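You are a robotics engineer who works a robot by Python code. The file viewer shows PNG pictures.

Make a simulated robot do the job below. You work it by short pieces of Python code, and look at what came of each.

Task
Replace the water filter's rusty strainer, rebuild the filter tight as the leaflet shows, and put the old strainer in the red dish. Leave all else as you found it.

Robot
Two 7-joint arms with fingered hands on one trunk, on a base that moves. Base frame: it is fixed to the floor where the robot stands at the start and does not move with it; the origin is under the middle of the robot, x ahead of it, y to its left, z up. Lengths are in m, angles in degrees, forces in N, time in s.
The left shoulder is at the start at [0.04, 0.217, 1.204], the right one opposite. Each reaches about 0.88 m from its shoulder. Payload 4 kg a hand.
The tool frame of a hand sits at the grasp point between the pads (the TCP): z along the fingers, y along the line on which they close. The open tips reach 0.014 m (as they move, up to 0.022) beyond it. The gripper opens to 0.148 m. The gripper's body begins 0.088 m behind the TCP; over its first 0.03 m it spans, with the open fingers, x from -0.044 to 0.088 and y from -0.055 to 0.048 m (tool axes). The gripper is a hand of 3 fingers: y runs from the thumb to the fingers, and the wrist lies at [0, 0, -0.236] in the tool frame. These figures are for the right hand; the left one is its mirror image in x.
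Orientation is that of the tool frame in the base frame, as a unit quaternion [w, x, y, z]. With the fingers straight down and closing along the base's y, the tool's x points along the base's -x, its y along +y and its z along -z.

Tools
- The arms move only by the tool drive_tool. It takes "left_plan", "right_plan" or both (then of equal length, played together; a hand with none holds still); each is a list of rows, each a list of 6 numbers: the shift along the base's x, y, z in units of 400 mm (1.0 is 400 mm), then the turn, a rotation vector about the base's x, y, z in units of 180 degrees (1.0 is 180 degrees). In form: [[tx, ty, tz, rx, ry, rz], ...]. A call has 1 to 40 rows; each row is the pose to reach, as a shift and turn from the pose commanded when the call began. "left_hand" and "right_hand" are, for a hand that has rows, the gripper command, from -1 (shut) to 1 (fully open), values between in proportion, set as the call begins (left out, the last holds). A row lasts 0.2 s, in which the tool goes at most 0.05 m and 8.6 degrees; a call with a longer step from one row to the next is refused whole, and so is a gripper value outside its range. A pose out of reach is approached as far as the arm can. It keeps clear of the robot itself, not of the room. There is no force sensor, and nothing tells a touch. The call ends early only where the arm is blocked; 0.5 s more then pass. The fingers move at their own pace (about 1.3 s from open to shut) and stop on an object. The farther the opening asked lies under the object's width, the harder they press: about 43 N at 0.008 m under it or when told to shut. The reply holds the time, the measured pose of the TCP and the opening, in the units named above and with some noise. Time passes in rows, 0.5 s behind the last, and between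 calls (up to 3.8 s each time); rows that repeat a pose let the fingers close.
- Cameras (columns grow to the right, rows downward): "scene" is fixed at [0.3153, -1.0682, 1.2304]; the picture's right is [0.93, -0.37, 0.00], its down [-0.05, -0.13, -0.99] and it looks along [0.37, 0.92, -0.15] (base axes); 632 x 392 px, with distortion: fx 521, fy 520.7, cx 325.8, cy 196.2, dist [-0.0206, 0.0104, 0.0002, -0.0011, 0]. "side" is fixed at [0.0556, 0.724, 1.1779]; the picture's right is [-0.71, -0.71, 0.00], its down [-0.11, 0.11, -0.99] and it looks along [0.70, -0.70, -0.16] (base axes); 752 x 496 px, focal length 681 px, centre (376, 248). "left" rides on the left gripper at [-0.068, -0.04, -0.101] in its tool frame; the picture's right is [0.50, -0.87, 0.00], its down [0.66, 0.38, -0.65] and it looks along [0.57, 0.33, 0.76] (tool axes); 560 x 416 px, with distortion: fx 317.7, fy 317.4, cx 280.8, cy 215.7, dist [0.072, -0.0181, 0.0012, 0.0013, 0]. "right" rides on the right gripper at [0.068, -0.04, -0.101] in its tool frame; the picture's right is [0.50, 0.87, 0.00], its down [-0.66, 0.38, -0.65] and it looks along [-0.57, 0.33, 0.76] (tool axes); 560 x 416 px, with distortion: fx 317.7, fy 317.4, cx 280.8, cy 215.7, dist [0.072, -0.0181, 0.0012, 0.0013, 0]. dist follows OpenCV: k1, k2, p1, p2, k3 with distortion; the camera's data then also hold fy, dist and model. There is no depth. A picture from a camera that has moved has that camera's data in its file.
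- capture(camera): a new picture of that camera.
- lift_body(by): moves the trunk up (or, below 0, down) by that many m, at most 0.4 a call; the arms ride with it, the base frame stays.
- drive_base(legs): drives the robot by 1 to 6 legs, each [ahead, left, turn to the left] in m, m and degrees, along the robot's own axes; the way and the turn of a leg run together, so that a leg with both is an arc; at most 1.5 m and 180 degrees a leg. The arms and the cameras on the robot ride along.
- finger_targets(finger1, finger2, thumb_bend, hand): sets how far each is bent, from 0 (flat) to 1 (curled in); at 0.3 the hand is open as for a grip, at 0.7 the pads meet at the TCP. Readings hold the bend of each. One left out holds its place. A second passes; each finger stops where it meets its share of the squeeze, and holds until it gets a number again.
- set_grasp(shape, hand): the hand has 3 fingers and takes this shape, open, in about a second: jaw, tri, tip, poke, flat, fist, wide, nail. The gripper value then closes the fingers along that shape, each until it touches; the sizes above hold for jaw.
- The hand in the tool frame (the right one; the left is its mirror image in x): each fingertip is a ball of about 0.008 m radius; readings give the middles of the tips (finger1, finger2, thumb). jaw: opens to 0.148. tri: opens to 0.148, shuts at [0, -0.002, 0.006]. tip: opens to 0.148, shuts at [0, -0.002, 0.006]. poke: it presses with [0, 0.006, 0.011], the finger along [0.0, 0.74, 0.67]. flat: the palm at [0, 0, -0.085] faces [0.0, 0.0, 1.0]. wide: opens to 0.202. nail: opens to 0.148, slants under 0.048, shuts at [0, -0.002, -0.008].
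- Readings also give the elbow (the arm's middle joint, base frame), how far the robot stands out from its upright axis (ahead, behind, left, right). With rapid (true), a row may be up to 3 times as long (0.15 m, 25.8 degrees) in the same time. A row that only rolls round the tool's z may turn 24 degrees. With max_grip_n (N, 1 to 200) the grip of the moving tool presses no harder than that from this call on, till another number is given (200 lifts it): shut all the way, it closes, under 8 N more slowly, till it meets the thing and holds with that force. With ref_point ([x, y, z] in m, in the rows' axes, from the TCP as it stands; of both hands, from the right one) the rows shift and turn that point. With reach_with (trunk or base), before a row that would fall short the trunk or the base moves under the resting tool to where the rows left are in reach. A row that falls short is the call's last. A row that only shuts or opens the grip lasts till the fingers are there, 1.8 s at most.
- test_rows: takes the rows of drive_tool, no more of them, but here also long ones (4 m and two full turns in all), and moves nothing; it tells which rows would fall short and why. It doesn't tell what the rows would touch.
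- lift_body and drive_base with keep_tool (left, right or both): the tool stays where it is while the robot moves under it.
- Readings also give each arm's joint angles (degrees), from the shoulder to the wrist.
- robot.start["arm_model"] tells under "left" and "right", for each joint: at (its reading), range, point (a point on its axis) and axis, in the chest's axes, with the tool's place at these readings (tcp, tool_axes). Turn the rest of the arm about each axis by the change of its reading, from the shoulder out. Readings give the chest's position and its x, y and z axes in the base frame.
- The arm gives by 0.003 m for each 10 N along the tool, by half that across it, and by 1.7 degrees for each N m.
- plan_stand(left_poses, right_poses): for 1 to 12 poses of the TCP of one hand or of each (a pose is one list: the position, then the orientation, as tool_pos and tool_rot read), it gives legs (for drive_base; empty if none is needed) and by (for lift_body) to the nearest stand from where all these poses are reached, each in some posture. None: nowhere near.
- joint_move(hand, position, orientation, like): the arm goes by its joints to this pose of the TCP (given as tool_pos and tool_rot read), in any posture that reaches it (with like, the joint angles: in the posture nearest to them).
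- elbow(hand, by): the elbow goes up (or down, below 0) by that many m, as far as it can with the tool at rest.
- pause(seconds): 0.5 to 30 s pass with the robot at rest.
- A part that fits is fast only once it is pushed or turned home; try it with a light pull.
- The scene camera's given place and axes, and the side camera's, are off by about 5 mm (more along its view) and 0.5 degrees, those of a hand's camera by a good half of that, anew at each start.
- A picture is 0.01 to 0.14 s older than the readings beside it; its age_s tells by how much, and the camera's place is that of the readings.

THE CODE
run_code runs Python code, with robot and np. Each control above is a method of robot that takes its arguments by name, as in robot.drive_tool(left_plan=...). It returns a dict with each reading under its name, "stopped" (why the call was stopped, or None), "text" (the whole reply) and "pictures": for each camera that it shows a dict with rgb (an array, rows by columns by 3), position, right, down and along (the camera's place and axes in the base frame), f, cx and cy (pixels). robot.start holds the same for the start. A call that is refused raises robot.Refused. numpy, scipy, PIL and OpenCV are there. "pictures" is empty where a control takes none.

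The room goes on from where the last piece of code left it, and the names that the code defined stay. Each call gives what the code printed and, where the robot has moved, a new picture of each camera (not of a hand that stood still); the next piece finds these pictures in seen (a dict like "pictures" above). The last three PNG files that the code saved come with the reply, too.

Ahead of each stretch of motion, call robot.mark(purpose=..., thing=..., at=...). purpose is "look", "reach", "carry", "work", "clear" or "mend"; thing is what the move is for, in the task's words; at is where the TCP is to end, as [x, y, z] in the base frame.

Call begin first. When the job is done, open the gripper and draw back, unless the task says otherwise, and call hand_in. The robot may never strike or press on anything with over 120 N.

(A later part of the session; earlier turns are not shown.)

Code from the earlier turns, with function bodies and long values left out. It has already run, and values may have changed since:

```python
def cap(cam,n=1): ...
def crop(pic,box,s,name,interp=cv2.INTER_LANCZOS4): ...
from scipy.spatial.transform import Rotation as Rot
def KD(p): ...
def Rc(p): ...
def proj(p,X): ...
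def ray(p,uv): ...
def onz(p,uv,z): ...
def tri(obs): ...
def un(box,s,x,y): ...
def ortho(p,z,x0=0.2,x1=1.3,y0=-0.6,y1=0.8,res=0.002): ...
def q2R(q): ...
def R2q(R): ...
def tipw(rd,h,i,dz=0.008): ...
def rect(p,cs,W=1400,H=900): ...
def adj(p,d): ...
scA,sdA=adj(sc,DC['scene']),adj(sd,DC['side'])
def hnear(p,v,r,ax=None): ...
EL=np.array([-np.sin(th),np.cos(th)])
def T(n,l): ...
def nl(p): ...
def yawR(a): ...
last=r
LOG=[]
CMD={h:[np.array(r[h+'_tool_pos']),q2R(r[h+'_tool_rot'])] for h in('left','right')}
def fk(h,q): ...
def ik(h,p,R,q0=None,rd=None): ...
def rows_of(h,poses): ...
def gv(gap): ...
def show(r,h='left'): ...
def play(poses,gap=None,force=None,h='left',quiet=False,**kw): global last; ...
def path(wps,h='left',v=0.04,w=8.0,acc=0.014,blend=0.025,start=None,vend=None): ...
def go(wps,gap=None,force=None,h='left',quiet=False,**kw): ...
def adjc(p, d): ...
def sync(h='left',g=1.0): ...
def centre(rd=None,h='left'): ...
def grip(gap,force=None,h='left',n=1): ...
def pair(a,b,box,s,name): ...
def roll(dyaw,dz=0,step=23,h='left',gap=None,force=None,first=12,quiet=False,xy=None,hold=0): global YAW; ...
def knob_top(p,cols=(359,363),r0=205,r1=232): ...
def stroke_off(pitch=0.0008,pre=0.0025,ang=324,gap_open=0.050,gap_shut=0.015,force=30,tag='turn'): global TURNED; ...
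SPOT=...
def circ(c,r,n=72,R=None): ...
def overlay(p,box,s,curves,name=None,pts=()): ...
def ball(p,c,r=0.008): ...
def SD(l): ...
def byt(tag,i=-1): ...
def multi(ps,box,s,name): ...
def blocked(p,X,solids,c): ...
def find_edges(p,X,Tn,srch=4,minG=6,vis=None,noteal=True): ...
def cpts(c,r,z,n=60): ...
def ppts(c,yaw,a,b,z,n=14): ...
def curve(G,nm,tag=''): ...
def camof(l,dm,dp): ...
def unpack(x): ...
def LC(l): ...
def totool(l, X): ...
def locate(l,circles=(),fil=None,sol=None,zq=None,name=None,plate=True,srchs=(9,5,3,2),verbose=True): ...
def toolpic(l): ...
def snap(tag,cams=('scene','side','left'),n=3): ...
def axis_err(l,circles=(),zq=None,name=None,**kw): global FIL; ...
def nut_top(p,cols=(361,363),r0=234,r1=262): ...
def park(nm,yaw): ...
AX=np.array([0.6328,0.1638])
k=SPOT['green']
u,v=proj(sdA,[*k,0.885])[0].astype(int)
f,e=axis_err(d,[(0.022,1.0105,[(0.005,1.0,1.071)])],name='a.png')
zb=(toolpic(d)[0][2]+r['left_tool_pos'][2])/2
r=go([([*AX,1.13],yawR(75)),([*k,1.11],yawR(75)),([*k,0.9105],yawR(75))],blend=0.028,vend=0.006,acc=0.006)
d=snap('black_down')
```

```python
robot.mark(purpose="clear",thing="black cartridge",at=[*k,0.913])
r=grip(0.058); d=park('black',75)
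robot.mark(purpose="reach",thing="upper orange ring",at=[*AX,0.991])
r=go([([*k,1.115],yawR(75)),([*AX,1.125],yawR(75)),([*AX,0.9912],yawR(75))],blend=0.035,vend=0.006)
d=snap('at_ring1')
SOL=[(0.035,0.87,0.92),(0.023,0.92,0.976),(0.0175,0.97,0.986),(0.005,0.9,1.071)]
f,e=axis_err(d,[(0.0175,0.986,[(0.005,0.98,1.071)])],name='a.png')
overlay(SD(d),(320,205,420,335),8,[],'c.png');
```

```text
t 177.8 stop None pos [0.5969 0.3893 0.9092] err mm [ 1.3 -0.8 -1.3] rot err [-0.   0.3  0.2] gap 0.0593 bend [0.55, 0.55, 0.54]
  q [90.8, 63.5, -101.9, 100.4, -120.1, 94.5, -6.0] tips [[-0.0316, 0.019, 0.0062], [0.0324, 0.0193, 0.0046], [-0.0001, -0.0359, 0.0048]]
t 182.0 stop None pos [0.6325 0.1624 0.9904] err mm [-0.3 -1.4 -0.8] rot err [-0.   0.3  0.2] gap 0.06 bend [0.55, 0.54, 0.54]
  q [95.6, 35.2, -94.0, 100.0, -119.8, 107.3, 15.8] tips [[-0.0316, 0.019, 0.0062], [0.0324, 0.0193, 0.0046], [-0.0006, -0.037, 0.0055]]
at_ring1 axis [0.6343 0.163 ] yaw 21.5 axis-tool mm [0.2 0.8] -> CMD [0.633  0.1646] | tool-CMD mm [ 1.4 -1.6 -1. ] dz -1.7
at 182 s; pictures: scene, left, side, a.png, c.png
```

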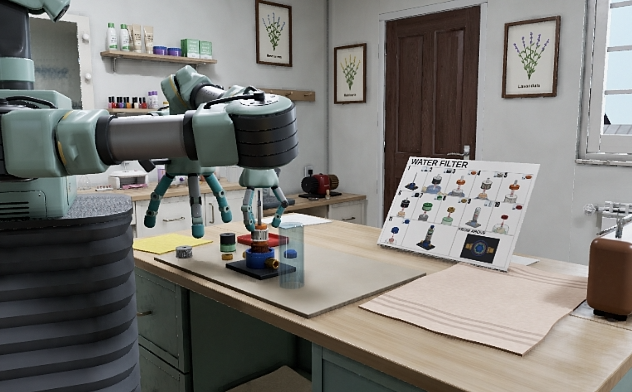

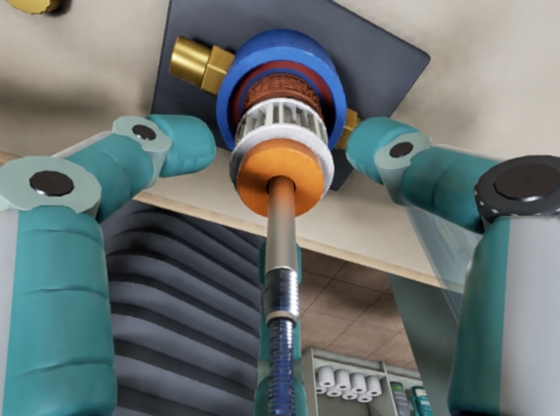

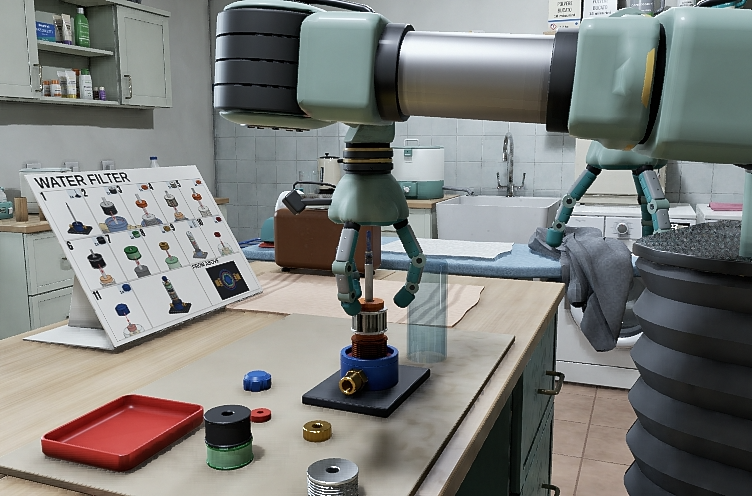

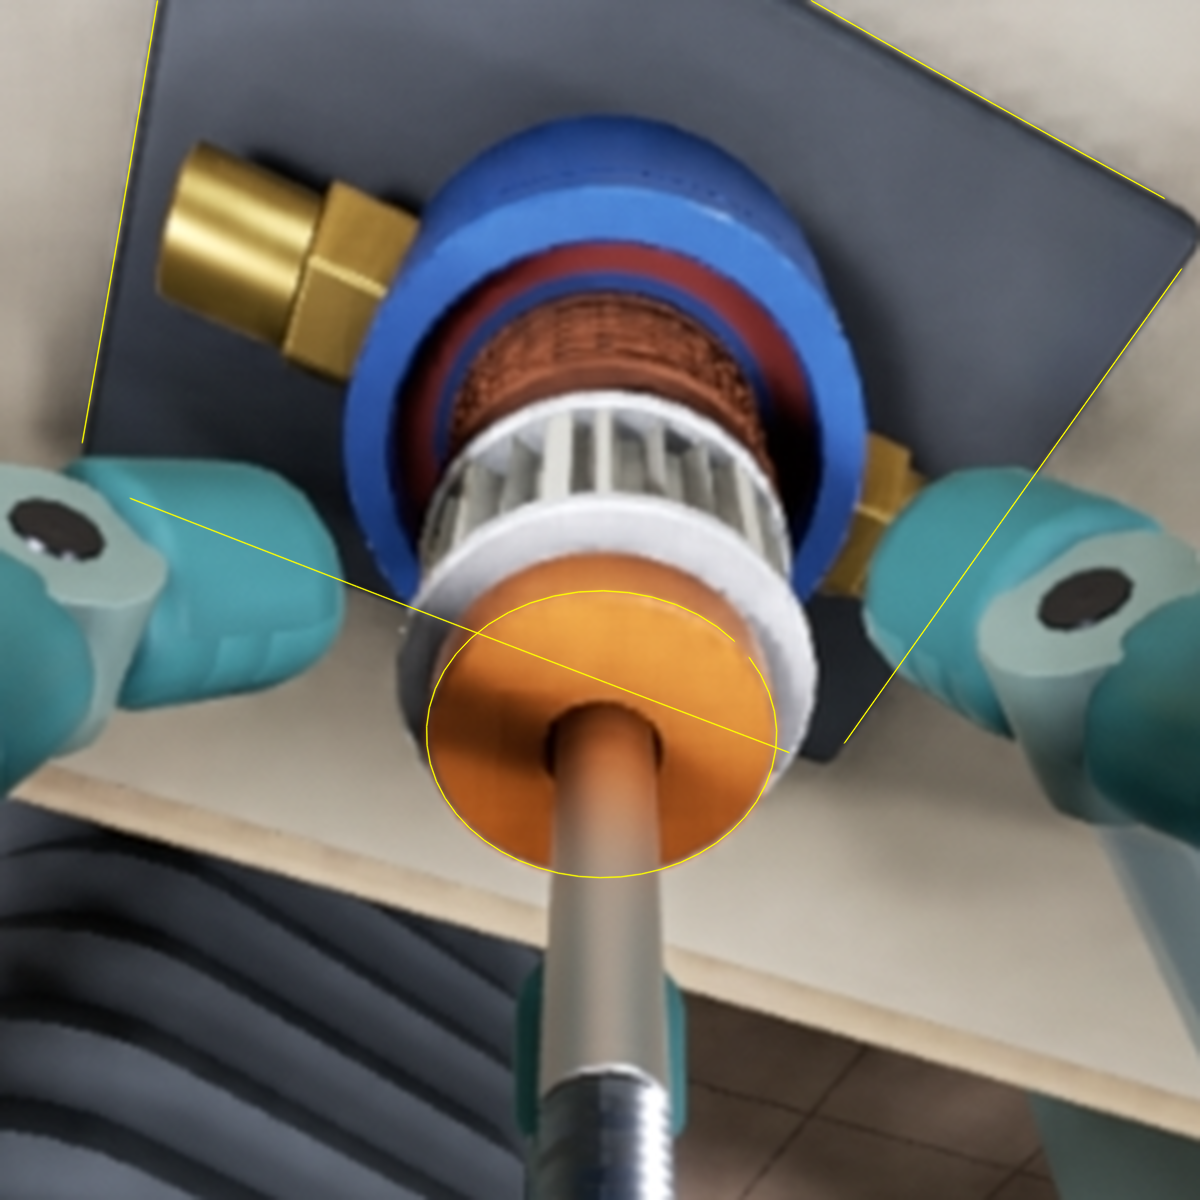

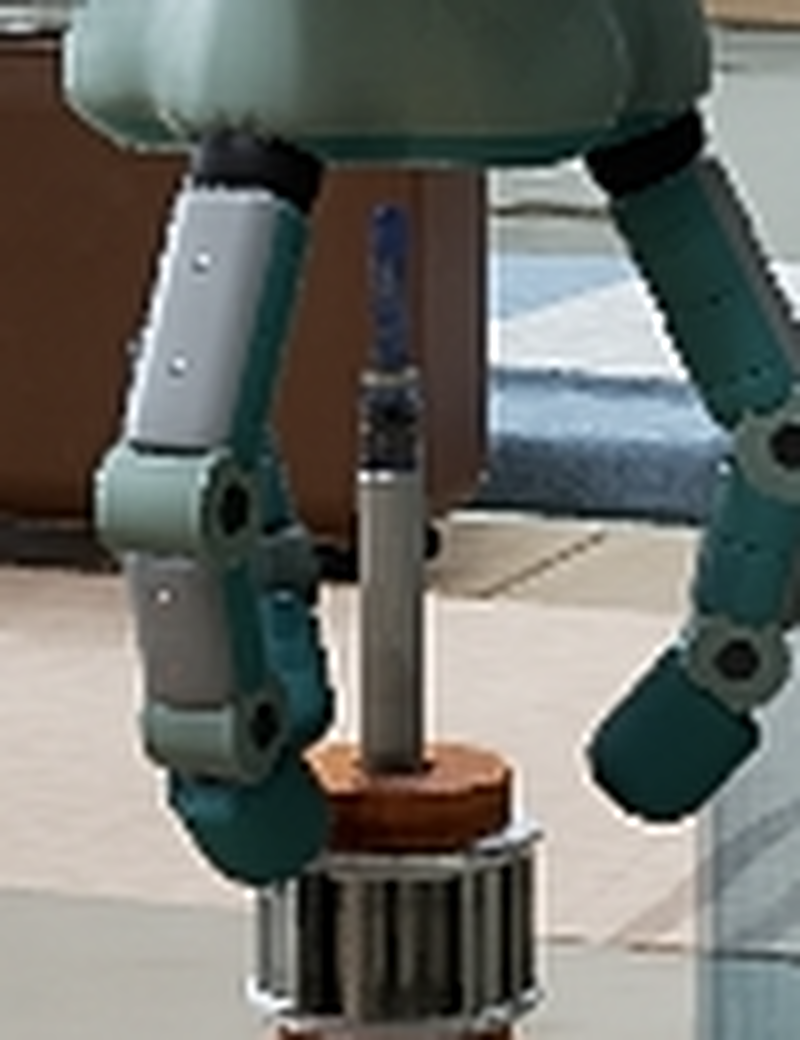

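```python
AX=np.array([0.6329,0.1642])
r=play([(np.r_[AX,0.9897],yawR(75))],quiet=True)
r=grip(0.020,12); centre()
d=snap('grip_ring1'); zr=(toolpic(d)[0][2]+r['left_tool_pos'][2])/2; print(zr)
SPOT['ring']=T(0.555,0.045); k=SPOT['ring']
robot.mark(purpose="carry",thing="upper orange ring",at=[*k,0.886])
r=go([([*AX,1.02],yawR(75))],v=0.012,acc=0.005,vend=0.012); centre()
d=snap('lift_ring1')
multi([l['side'] for l in LOG[-2:]],(335,250,410,340),9,'a.png'); multi([l['left'] for l in LOG[-2:]],(210,110,350,250),5,'b.png')
```

```text
t 183.7 stop None pos [0.6321 0.1631 0.9901] err mm [-0.8 -1.1  0.4] rot err [-0.   0.3  0.2] gap 0.0344 bend [0.63, 0.62, 0.61]
  q [95.5, 35.2, -94.1, 100.0, -119.8, 107.2, 15.8] tips [[-0.0194, 0.0109, 0.0054], [0.0201, 0.0106, 0.0052], [0.0007, -0.0237, 0.0057]]
  centre tool mm [ 0.3 -0.8  5.4] R mm 14.9 world [0.6328 0.1626 0.9847]
0.9901138308257369
t 185.0 stop None pos [0.6334 0.1634 1.023 ] err mm [ 0.5 -0.8  3. ] rot err [-0.   0.3  0.2] gap 0.0341 bend [0.62, 0.62, 0.61]
  q [99.2, 35.0, -93.7, 99.1, -117.8, 110.1, 13.7] tips [[-0.0194, 0.0109, 0.0054], [0.0201, 0.0106, 0.0052], [0.0007, -0.0237, 0.0057]]
  centre tool mm [ 0.3 -0.8  5.4] R mm 14.9 world [0.6341 0.1629 1.0176]
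at 185 s; pictures: scene, left, side, a.png, b.png
```

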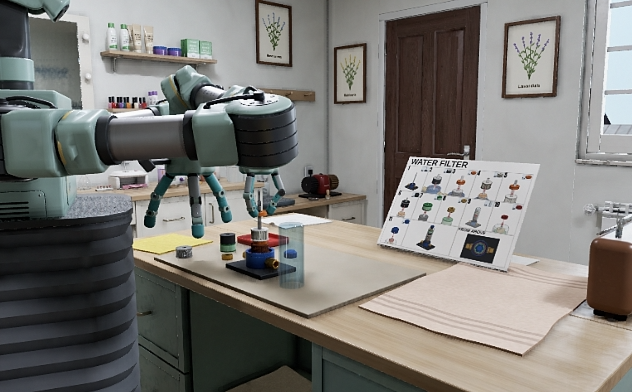

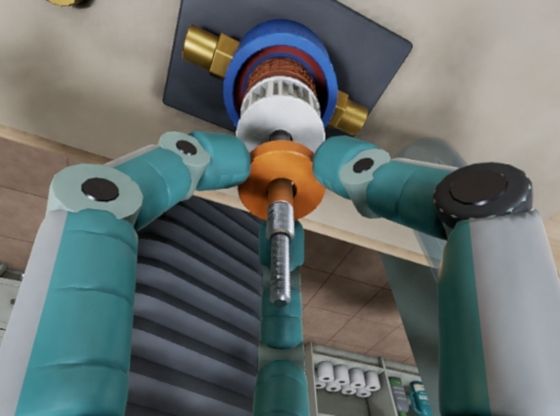

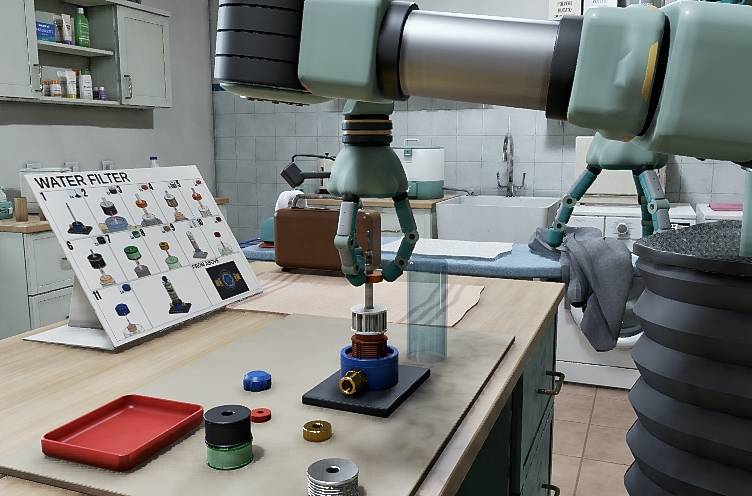

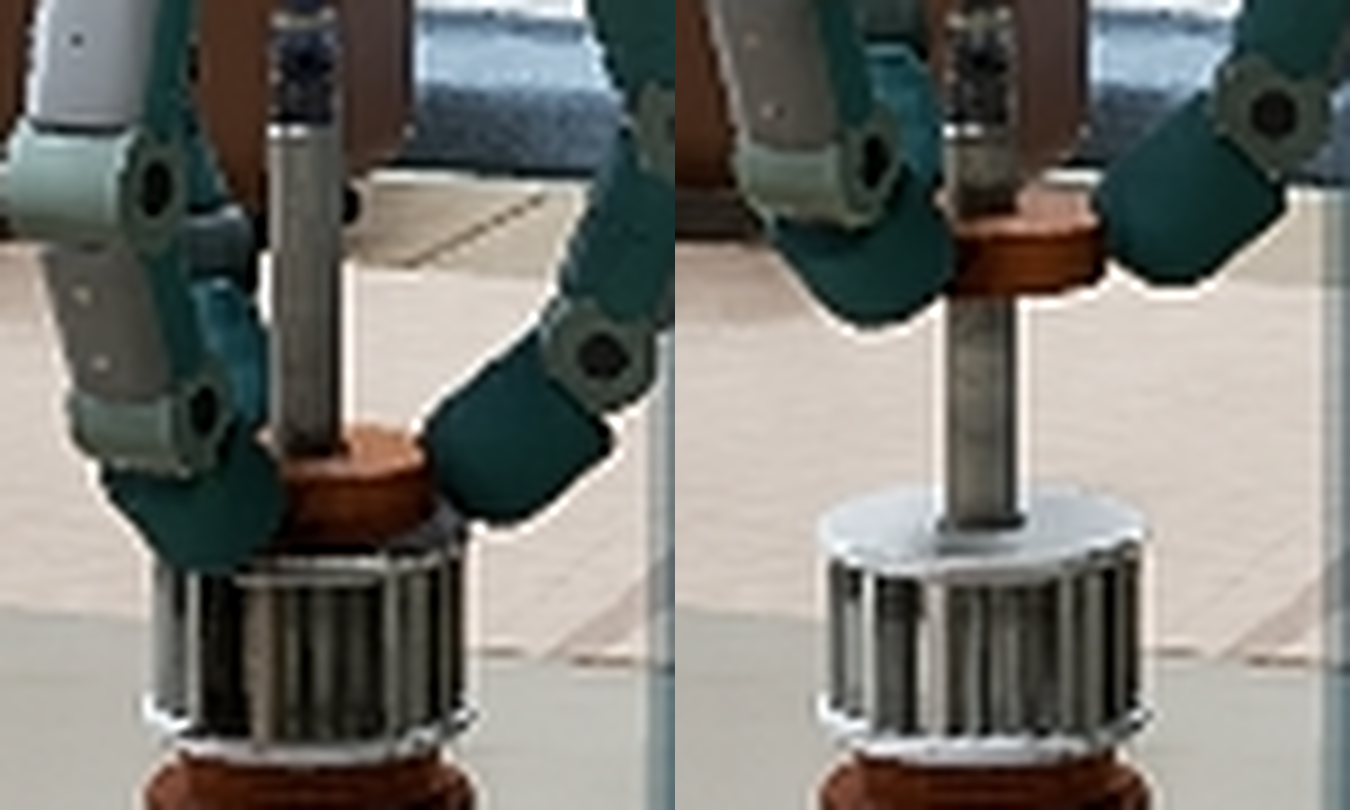

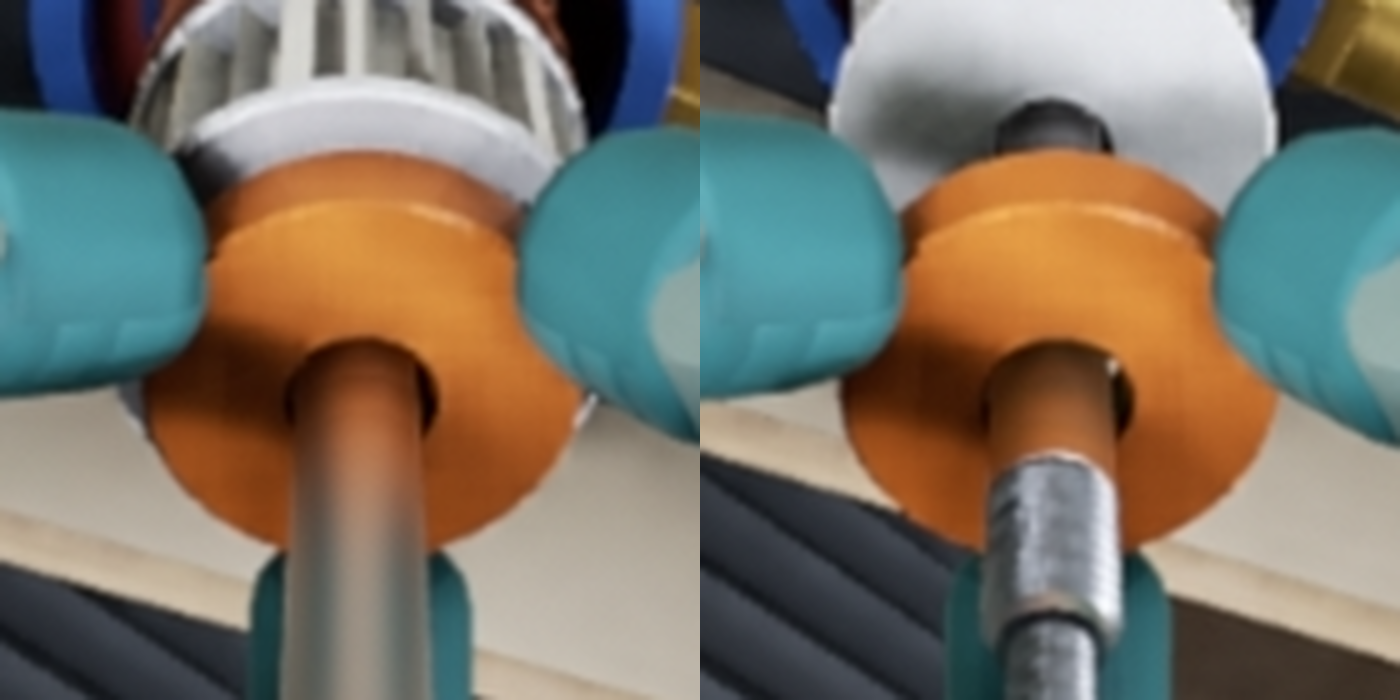

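```python
r=go([([*AX,1.125],yawR(75)),([*k,1.10],yawR(75)),([*k,0.887],yawR(75))],blend=0.028,vend=0.006,acc=0.009)
d=snap('ring1_low'); zt=(toolpic(d)[0][2]+r['left_tool_pos'][2])/2; print(zt)
u,v=proj(sdA,[*k,0.88])[0].astype(int); crop(d['side'],(u-55,v-55,u+55,min(v+35,496)),8,'a.png')
```

```text
t 189.2 stop None pos [0.4963 0.2568 0.8874] err mm [1.7 1.1 0.4] rot err [-0.   0.3  0.2] gap 0.0345 bend [0.63, 0.62, 0.61]
  q [82.8, 57.7, -98.5, 129.6, -132.0, 97.6, 28.8] tips [[-0.0194, 0.0109, 0.0054], [0.0201, 0.0106, 0.0052], [0.0, -0.0223, 0.0047]]
0.8877534612318593
at 189 s; pictures: scene, left, side, a.png
```

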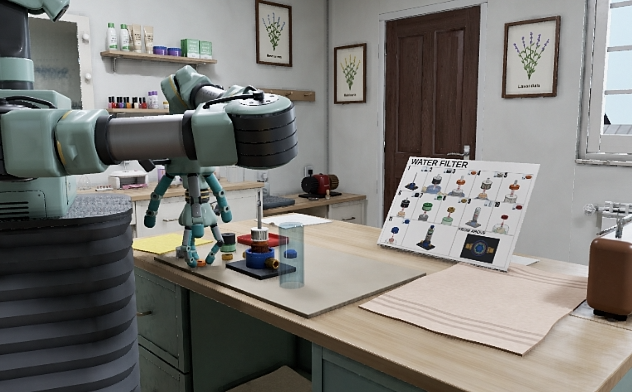

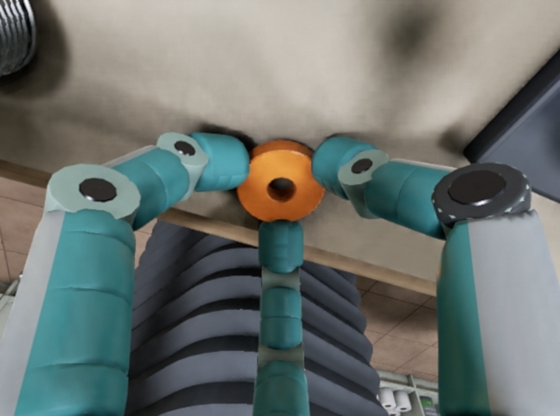

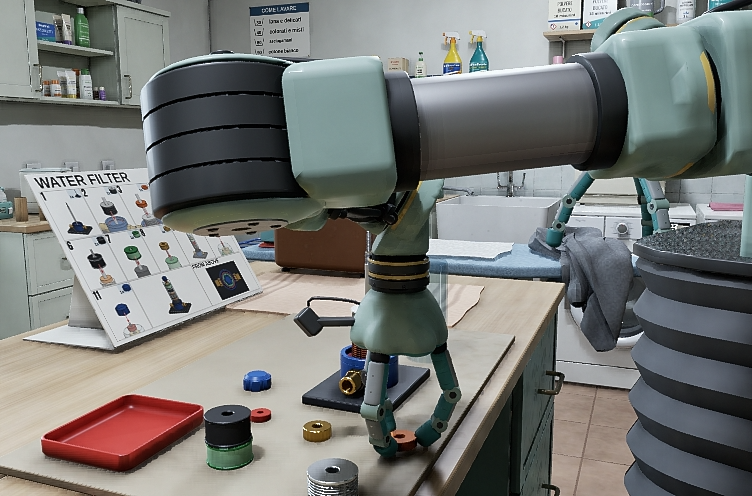

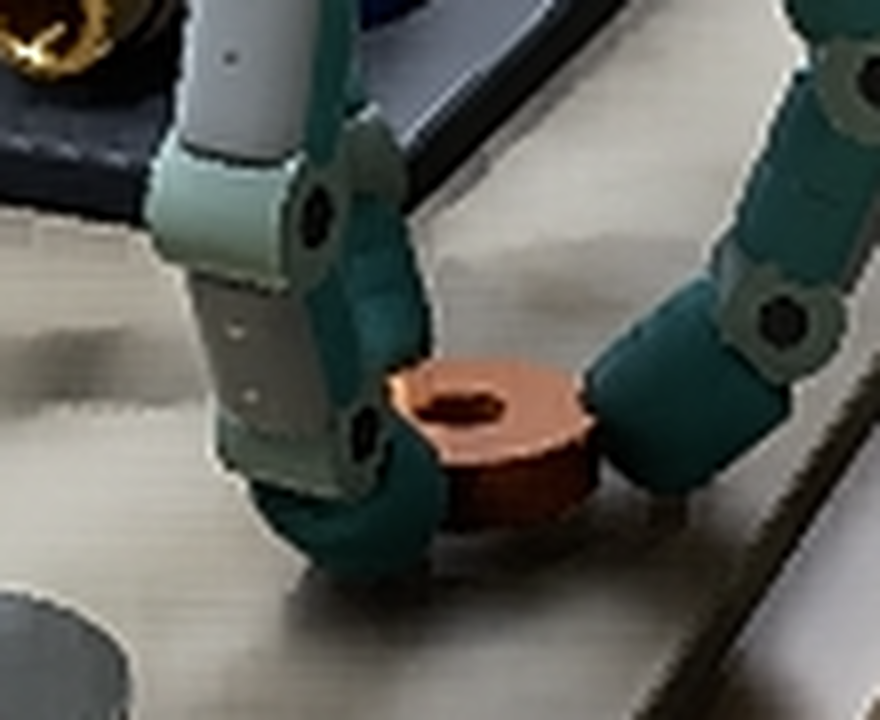

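```python
robot.mark(purpose="clear",thing="upper orange ring",at=[*k,0.887])
r=grip(0.056); d=park('ring',75)
crop(d['left'],(190,100,370,260),5,'b.png')
def tiltR(yaw,th): return yawR(yaw)*Rot.from_euler('x',-th,degrees=True)
def tiltP(ax,zf,v,yaw,th,yf=0.0159):
    a=np.radians(yaw+90); return np.r_[np.array(ax)+v*np.array([np.cos(a),np.sin(a)]),zf]-tiltR(yaw,th).apply([0,yf,0.0055])
def hand_spheres(p,R,rs):
    S=[]
    for r_,a in zip(rs,np.radians([150,30,270])):
        u_=np.array([np.cos(a),np.sin(a),0]); z=np.array([0,0,1.])
        kn=np.interp(r_,[.008,.023,.038,.082],[.042,.05,.06,.068])*u_-0.042*z; di=np.interp(r_,[.008,.023,.038,.082],[.025,.039,.052,.079])*u_-np.interp(r_,[.023,.082],[.008,.014])*z
        ch=[0.04*u_-0.09*z,kn,di,(r_+0.002)*u_+0.0055*z]
        for i in range(3):
            for t in np.linspace(0,1,5): S.append((*(ch[i]*(1-t)+ch[i+1]*t),0.0105,'f%d'%round(np.degrees(a))))
    for a in np.radians(np.arange(0,360,15)):
        for z,r_ in[(-0.093,0.041),(-0.11,0.041),(-0.13,0.035),(-0.17,0.028),(-0.21,0.04),(-0.25,0.04)]: S.append((r_*np.cos(a),r_*np.sin(a),z,0.008,'palm'))
    for x_ in np.arange(-.03,.031,.01):
        for y_ in np.arange(-.03,.031,.01): S.append((x_,y_,-0.093,0.008,'palm'))
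    S+=[(-0.074,-0.043,-0.108,0.02,'cam'),(-0.055,-0.032,-0.11,0.008,'cam')]
    A=np.array([s[:4] for s in S],float); return R.apply(A[:,:3])+p,A[:,3],[s[4] for s in S]
OBS={}
def clearance(poses,rs,skip=()):
    out={}
    for j,(p,R) in enumerate(poses):
        C,rad,nm=hand_spheres(np.array(p),R,rs)
        for o,(c,r_,z1) in OBS.items():
            if o in skip: continue
            dr=np.linalg.norm(C[:,:2]-c,axis=1)-r_; dz=C[:,2]-z1
            dist=np.where((dr>0)&(dz>0),np.hypot(dr,dz),np.maximum(dr,dz))-rad; i=dist.argmin()
            if o not in out or dist[i]<out[o][0]: out[o]=(dist[i],j,nm[i])
    return {o:(round(v[0]*1000,1),v[1],v[2]) for o,v in out.items() if v[0]<0.03}
NEW=np.array([0.474,0.3645])
OBS.update(mat=(AX,1.0,0.871),rod=(AX,0.005,1.045),tip=(AX,0.003,1.071),cup=(AX,0.035,0.92),stack=(AX,0.022,0.975),plate=(AX,0.09,0.881),
  port1=(AX+0.052*EL,0.014,0.909),port2=(AX-0.052*EL,0.014,0.909),bowl=(SPOT['bowl'],0.029,1.013),new=(NEW,0.022,0.897),tower=(SPOT['green'],0.022,0.917),nut=(SPOT['nut'],0.015,0.884),
  washer=(SPOT['washer'],0.012,0.879),knob=(SPOT['knob'],0.018,0.889),ring=(SPOT['ring'],0.0175,0.881))
Yt,TH=-68,25
Pg=tiltP(AX,0.9695,0.0049,Yt,TH); Rg=tiltR(Yt,TH); yh=np.r_[np.cos(np.radians(Yt+90)),np.sin(np.radians(Yt+90)),0]
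print(Pg,ik('left',Pg,Rg))
ps=path([([*k,0.96],yawR(60)),([*(k*0.6+0.4*(Pg-0.085*yh)[:2]),1.03],tiltR(-10,10)),(Pg-0.07*yh+[0,0,0.05],Rg),(Pg-0.012*yh+[0,0,0.012],Rg)],blend=0.03,vend=0.01)
print(len(ps),clearance(ps[3:],[0.0455]*3),robot.test_rows(left_plan=rows_of('left',ps))['text'])
print('grasp',clearance([(Pg,Rg)],[0.0455]*3),clearance([(Pg,Rg)],[0.032,0.032,0.02]))
for y2 in(-68,-45,-20,0):
    P2=tiltP(k,0.881+0.023,0.0049,y2,TH); print(y2,ik('left',P2,tiltR(y2,TH)),clearance([(P2,tiltR(y2,TH))],[0.042,0.042,0.032]))
```

```text
t 190.5 stop None pos [0.4964 0.2568 0.8875] err mm [1.8 1.1 0.5] rot err [-0.   0.3  0.2] gap 0.0561 bend [0.55, 0.56, 0.55]
  q [82.8, 57.7, -98.5, 129.6, -132.0, 97.6, 28.8] tips [[-0.0298, 0.0173, 0.0049], [0.0302, 0.0166, 0.0046], [0.0004, -0.0348, 0.0066]]
[0.6219 0.1598 0.9678] (array([  97. ,   33.5, -104.4,  121.5, -147.2,  105.4, -100.7]), 0.0)
23 {'rod': (np.float64(25.6), 19, 'f150'), 'tip': (np.float64(17.2), 19, 'palm'), 'stack': (np.float64(11.0), 19, 'f150')} every row is in reach
left fingertips at the last pose, as now bent (base frame): [[0.638, 0.133, 0.983], [0.616, 0.189, 0.983], [0.584, 0.143, 0.96]]
grasp {'rod': (np.float64(18.0), 0, 'palm'), 'tip': (np.float64(3.0), 0, 'palm'), 'cup': (np.float64(18.2), 0, 'f270'), 'stack': (np.float64(10.4), 0, 'f150')} {'rod': (np.float64(13.9), 0, 'f270'), 'tip': (np.float64(3.0), 0, 'palm'), 'cup': (np.float64(23.0), 0, 'f270'), 'stack': (np.float64(-3.1), 0, 'f270')}
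-68 (array([  88.4,   51.1, -115.8,  149.7, -171.5,  112.3,  -91.2]), 0.0) {'mat': (np.float64(1.4), 0, 'f270'), 'ring': (np.float64(12.4), 0, 'f270')}
-45 (array([  94. ,   40.9, -120.2,  144.4, -161.2,  115.2,  -65.5]), 0.0) {'mat': (np.float64(1.4), 0, 'f270'), 'ring': (np.float64(12.4), 0, 'f270')}
-20 (array([  94.9,   36.2, -118.1,  135.5, -148. ,  115.9,  -46.7]), 0.0) {'mat': (np.float64(1.4), 0, 'f270'), 'ring': (np.float64(12.4), 0, 'f270')}
0 (array([  93.9,   35.4, -115. ,  127.6, -139.3,  116.8,  -35.6]), 0.0) {'mat': (np.float64(1.4), 0, 'f270'), 'stack': (np.float64(23.0), 0, 'cam'), 'ring': (np.float64(12.4), 0, 'f270')}
at 191 s; pictures: scene, left, side, b.png
```

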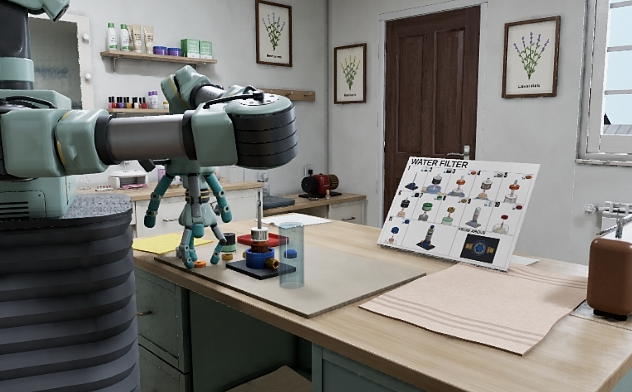

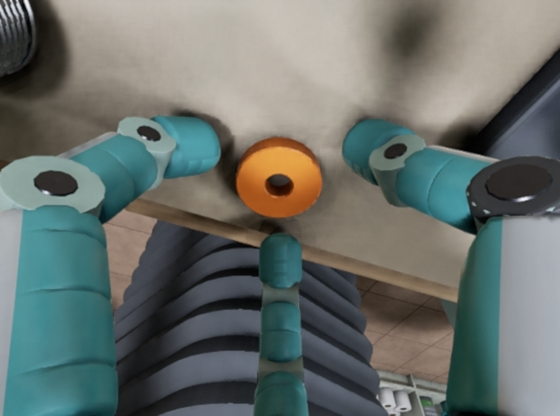

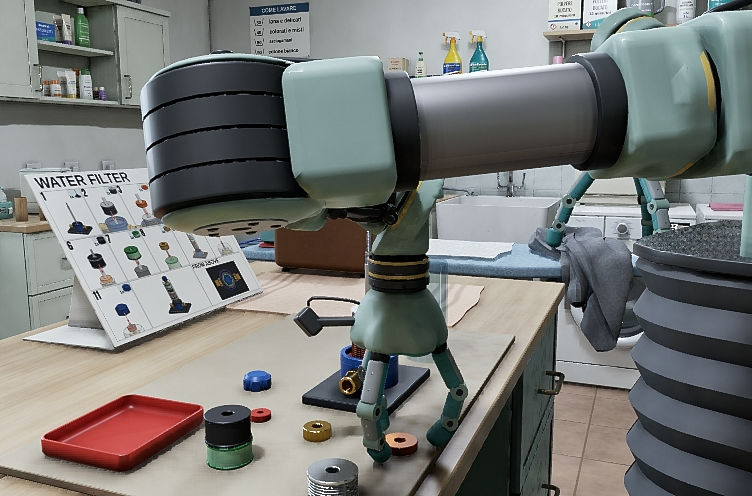

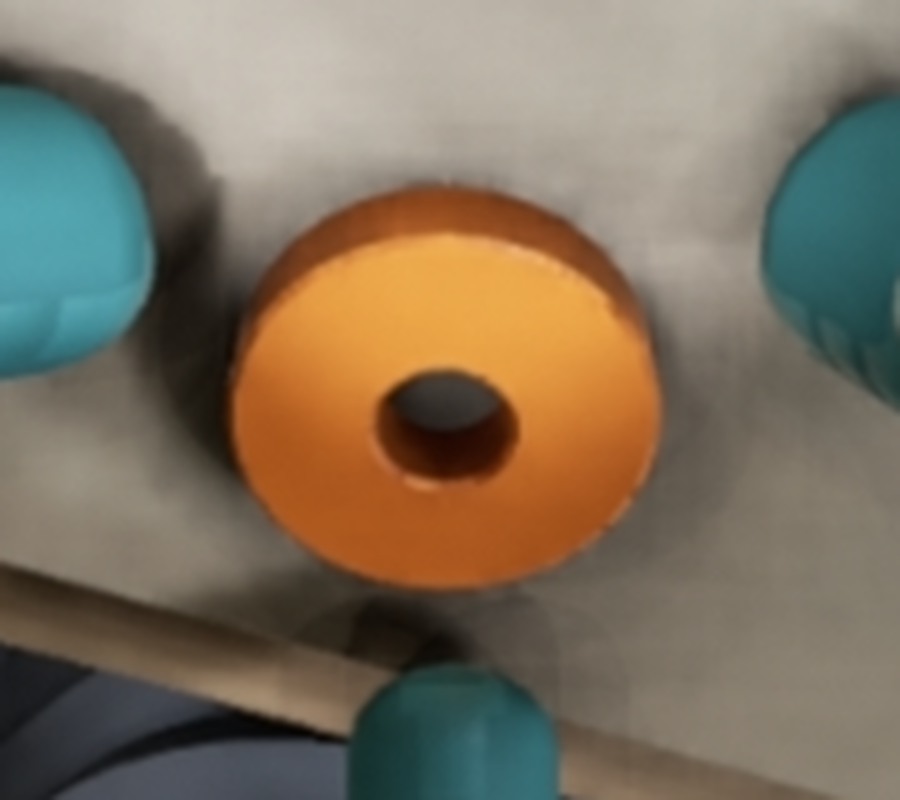

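```python
TH=26; Pg=tiltP(AX,0.9695,0.0049,Yt,TH); Rg=tiltR(Yt,TH)
ps=path([([*k,0.96],yawR(60)),([*(k*0.6+0.4*(Pg-0.085*yh)[:2]),1.03],tiltR(-10,10)),(Pg-0.065*yh+[0,0,0.05],Rg),(Pg-0.008*yh+[0,0,0.008],Rg)],blend=0.03,vend=0.008)
print(len(ps),clearance(ps[3:],[0.0455]*3),robot.test_rows(left_plan=rows_of('left',ps))['text'])
robot.mark(purpose="reach",thing="pleated cartridge",at=[float(a) for a in Pg])
r=play(ps,gap=0.074)
d=snap('pre_pleat')
SOL=[(0.035,0.87,0.92),(0.023,0.92,0.975),(0.005,0.9,1.071)]
f,A=locate(d,[(0.022,0.975,[(0.005,0.97,1.071)])],zq=0.97,name='a.png'); p,R=toolpic(d); print(p-CMD['left'][0],np.degrees((R*Rg.inv()).as_rotvec()))
overlay(SD(d),(320,190,480,370),6,[],'c.png');
```

```text
24 {'rod': (np.float64(25.6), 19, 'f150'), 'tip': (np.float64(13.6), 20, 'palm'), 'cup': (np.float64(28.4), 20, 'f270'), 'stack': (np.float64(9.7), 20, 'f150')} every row is in reach
left fingertips at the last pose, as now bent (base frame): [[0.642, 0.134, 0.979], [0.62, 0.19, 0.979], [0.588, 0.145, 0.955]]
t 195.8 stop None pos [0.6153 0.156  0.9758] err mm [ 0.8 -0.8  0.3] rot err [ 0.1 -0.3  0.2] gap 0.0733 bend [0.51, 0.51, 0.5]
  q [111.3, 28.6, -120.0, 124.7, -136.8, 90.6, -85.7] tips [[-0.0383, 0.0217, 0.0051], [0.039, 0.0216, 0.0056], [0.0003, -0.045, 0.0059]]
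pre_pleat axis [0.6342 0.1604] axis-TCP mm [18.9  4.4] in tool [-3.  14.8] yaw 22.1 dz 0.3 n [12, 37] cost 16.2
[ 0.0031 -0.0021  0.0002] [ 0.1597 -0.2498  0.0849]
at 196 s; pictures: scene, left, side, a.png, c.png
```

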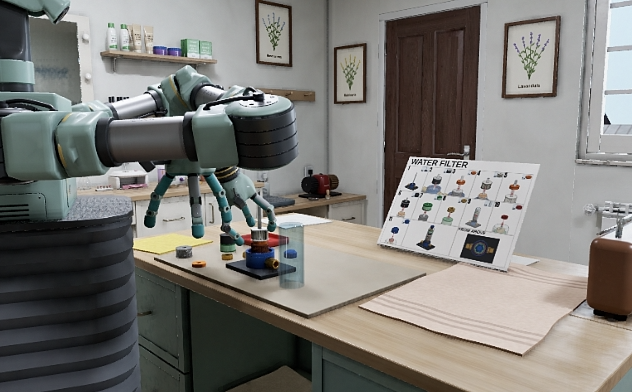

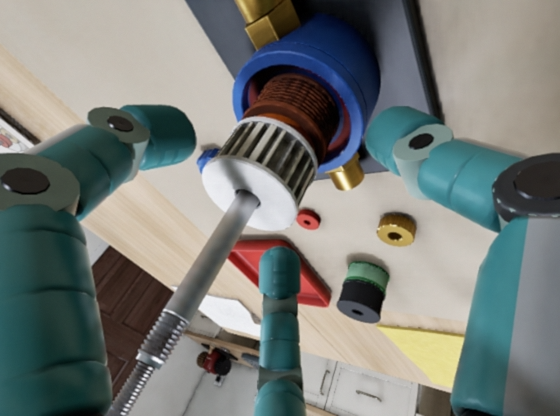

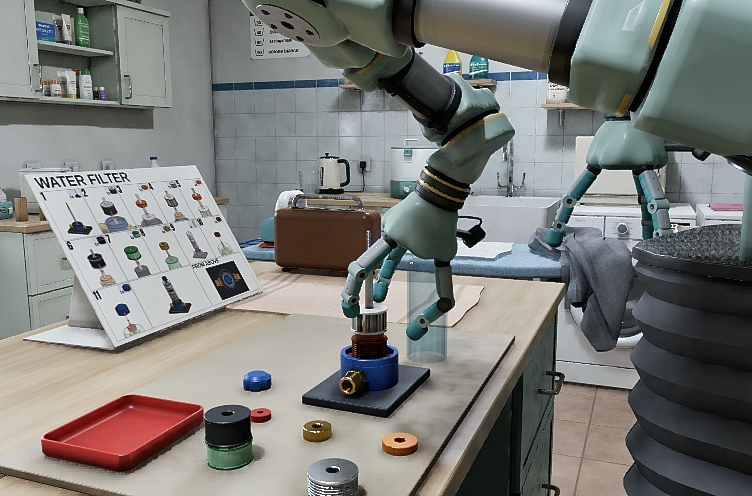

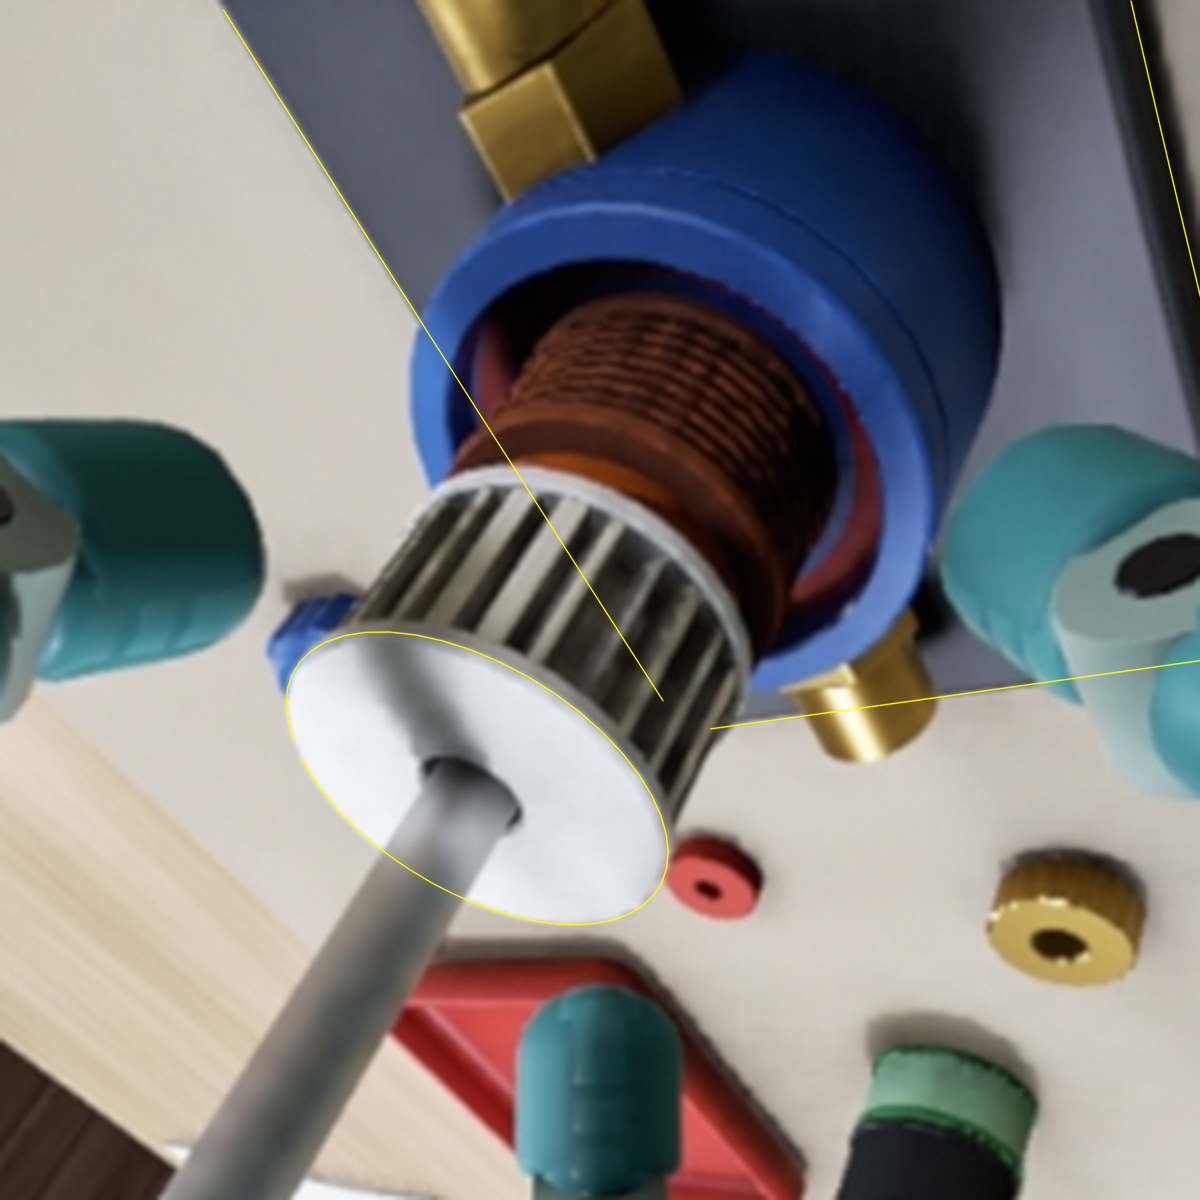

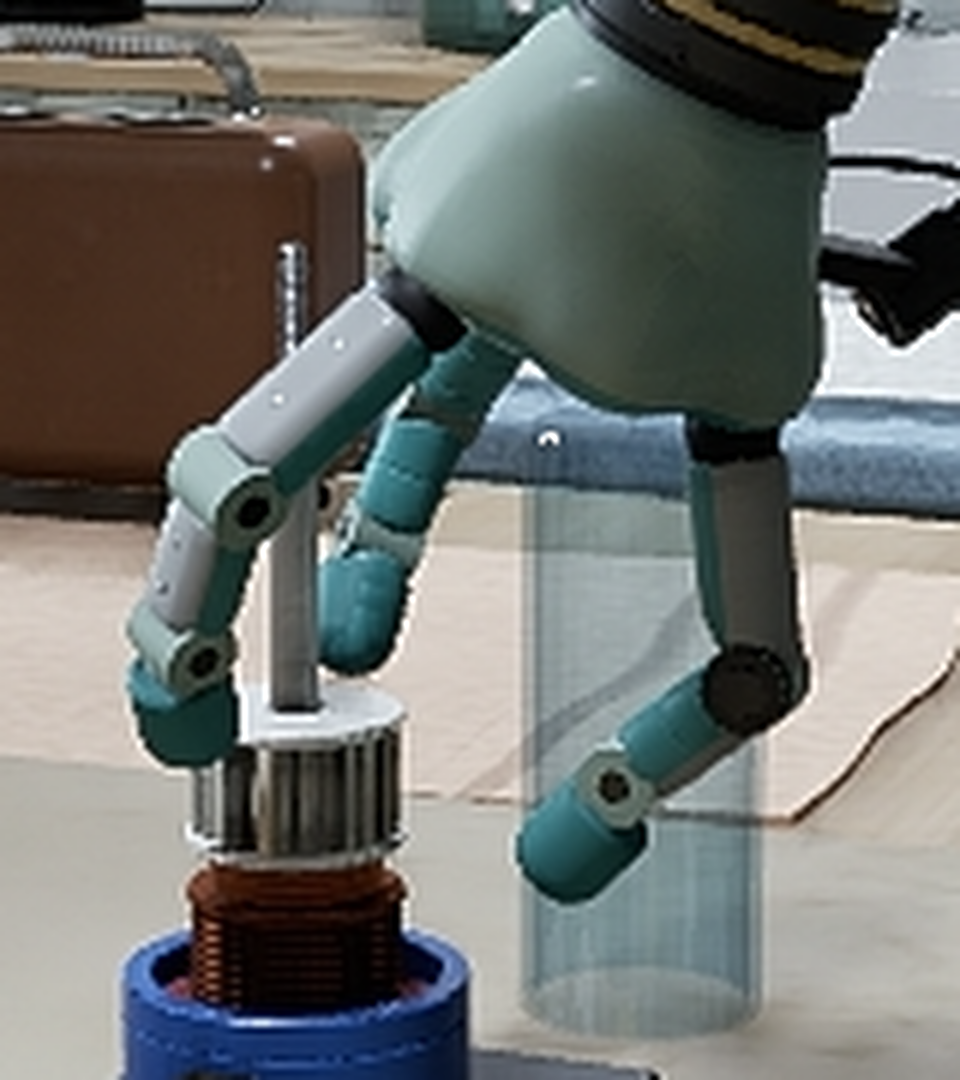

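```python
COR=np.array([-0.0016,-0.0008,0])
r=go([(Pg+COR,Rg)],v=0.006,acc=0.005)
r=grip(0.020,14)
d=snap('grip_pleat')
def tipsw(l):
    p,R=toolpic(l); return p+R.apply(np.array(l['rd']['left_fingertips']))
tw=tipsw(d); A0=np.array([0.6337,0.1624])
print([(np.round((t[:2]-A0)@yh[:2]*1000,1),np.round(np.linalg.norm(t[:2]-A0)*1000,1),round(t[2],4)) for t in tw])
overlay(SD(d),(325,200,465,370),6,[],'c.png'); crop(d['left'],(150,70,410,290),4,'a.png')
```

```text
t 196.8 stop None pos [0.6208 0.158  0.9683] err mm [ 0.4 -1.   0.8] rot err [ 0.2 -0.4  0.2] gap 0.0733 bend [0.51, 0.51, 0.5]
  q [110.4, 28.6, -120.5, 123.6, -137.5, 89.7, -86.0] tips [[-0.0383, 0.0217, 0.0051], [0.039, 0.0216, 0.0056], [0.0003, -0.045, 0.0059]]
t 198.4 stop None pos [0.6232 0.1591 0.9691] err mm [2.8 0.1 1.6] rot err [ 0.2 -0.4  0.2] gap 0.0407 bend [0.58, 0.58, 0.61]
  q [110.4, 28.7, -120.5, 123.5, -137.5, 89.7, -86.0] tips [[-0.0276, 0.0136, 0.006], [0.0272, 0.0147, 0.0048], [-0.0005, -0.0207, 0.0048]]
[(np.float64(2.9), np.float64(27.1), np.float64(0.9705)), (np.float64(3.2), np.float64(28.0), np.float64(0.9721)), (np.float64(-28.4), np.float64(28.4), np.float64(0.9564))]
at 198 s; pictures: scene, left, side, c.png, a.png
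```

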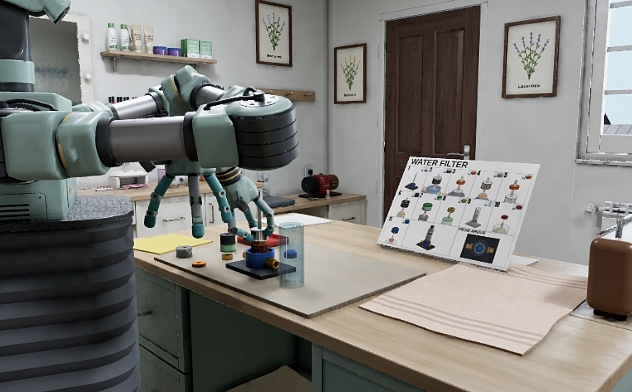

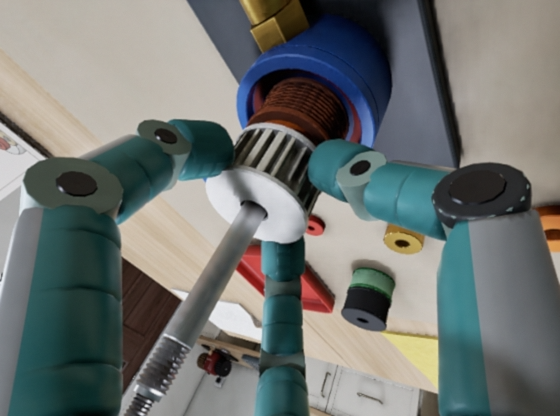

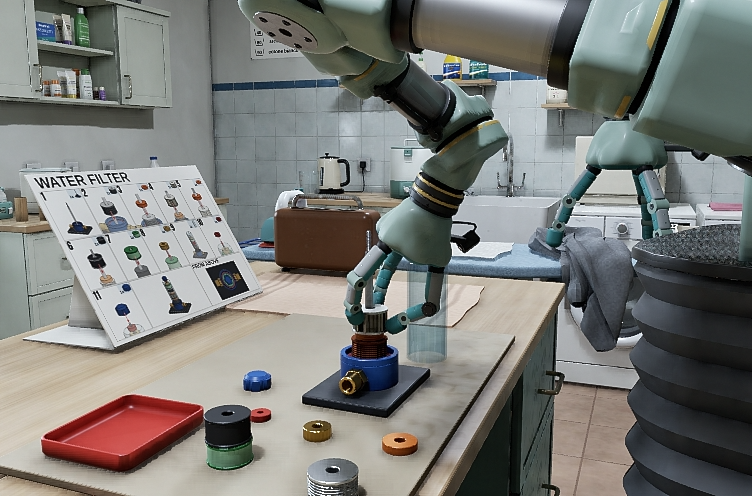

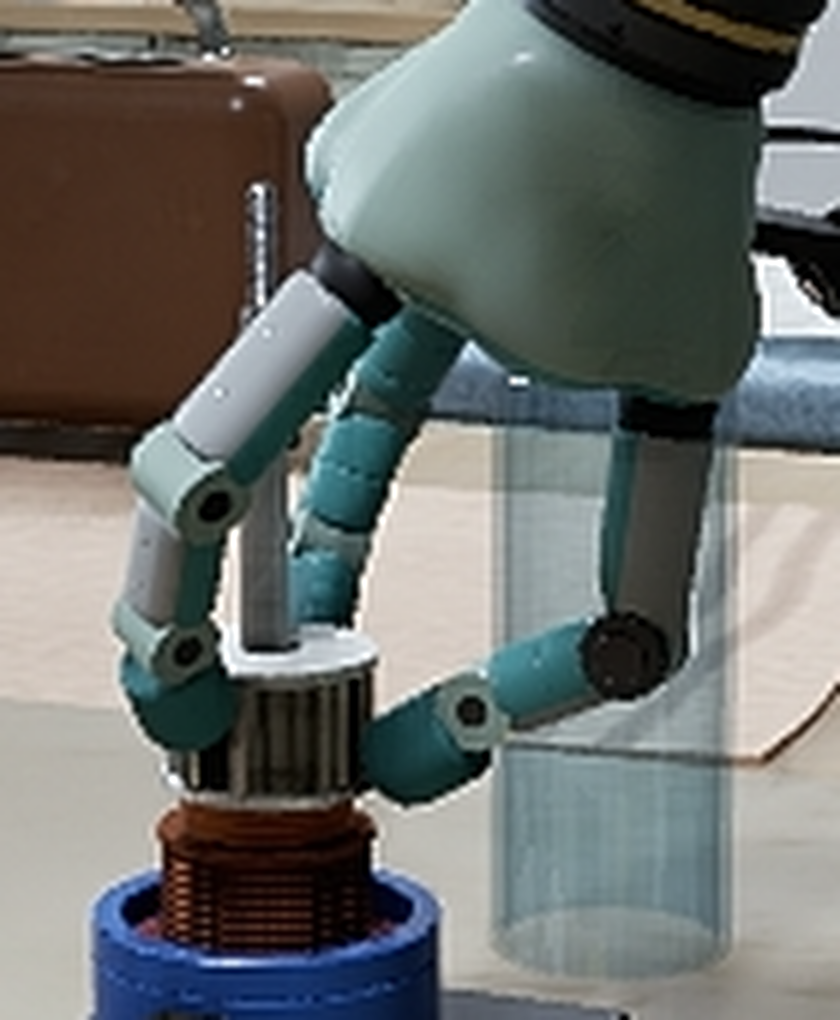

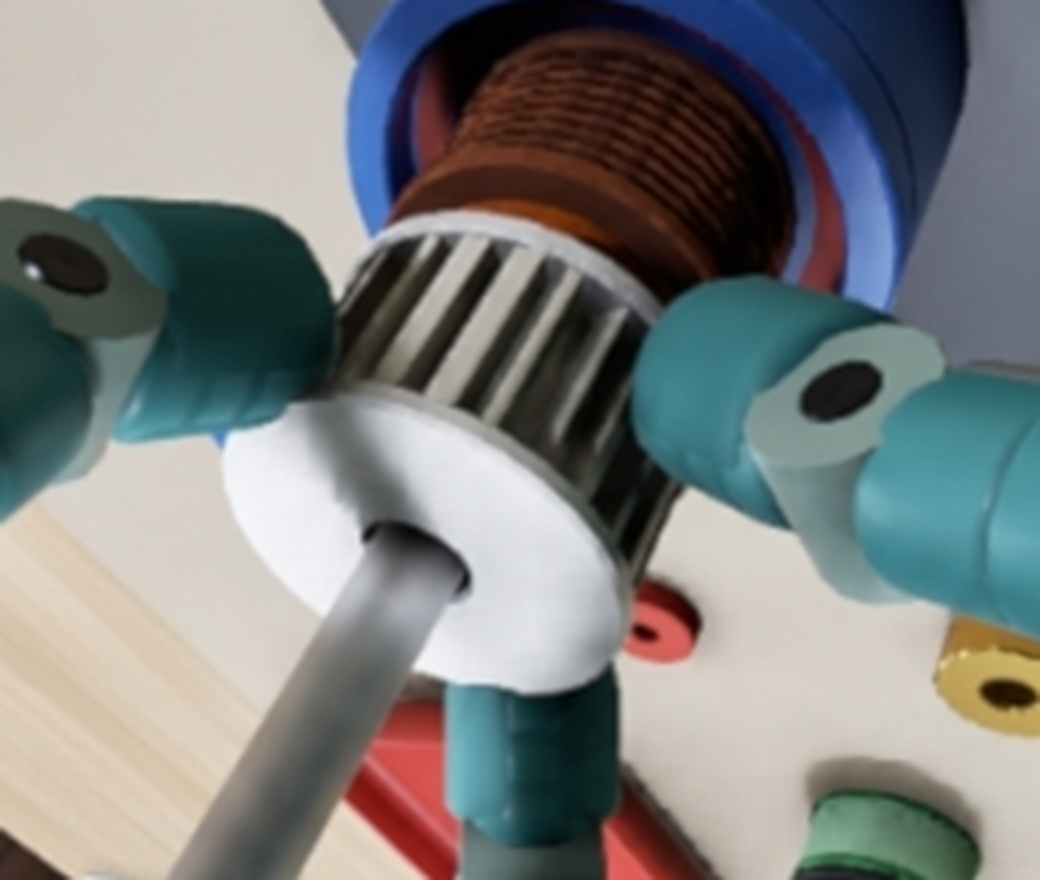

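```python
ZP0=(toolpic(d)[0][2]+last['left_tool_pos'][2])/2; PGR=CMD['left'][0].copy(); print(ZP0)
robot.mark(purpose="carry",thing="pleated cartridge",at=[*(SPOT['green']+(PGR[:2]-AX)),0.94])
r=go([(PGR+[0,0,0.112],Rg)],v=0.018,acc=0.005,vend=0.008)
d=snap('lift_pleat')
overlay(SD(d),(325,170,465,350),6,[],'c.png'); multi([l['left'] for l in LOG[-2:]],(180,90,360,270),4,'a.png')
```

```text
0.9694828012869522
t 200.7 stop None pos [0.6195 0.1566 1.0796] err mm [-0.9 -2.4  0.1] rot err [ 0.1 -0.1 -0.1] gap 0.0407 bend [0.58, 0.58, 0.61]
  q [123.5, 30.4, -114.6, 121.4, -122.3, 93.9, -97.9] tips [[-0.0264, 0.0138, 0.0049], [0.0266, 0.013, 0.0044], [-0.0009, -0.0203, 0.0029]]
at 201 s; pictures: scene, left, side, c.png, a.png
```

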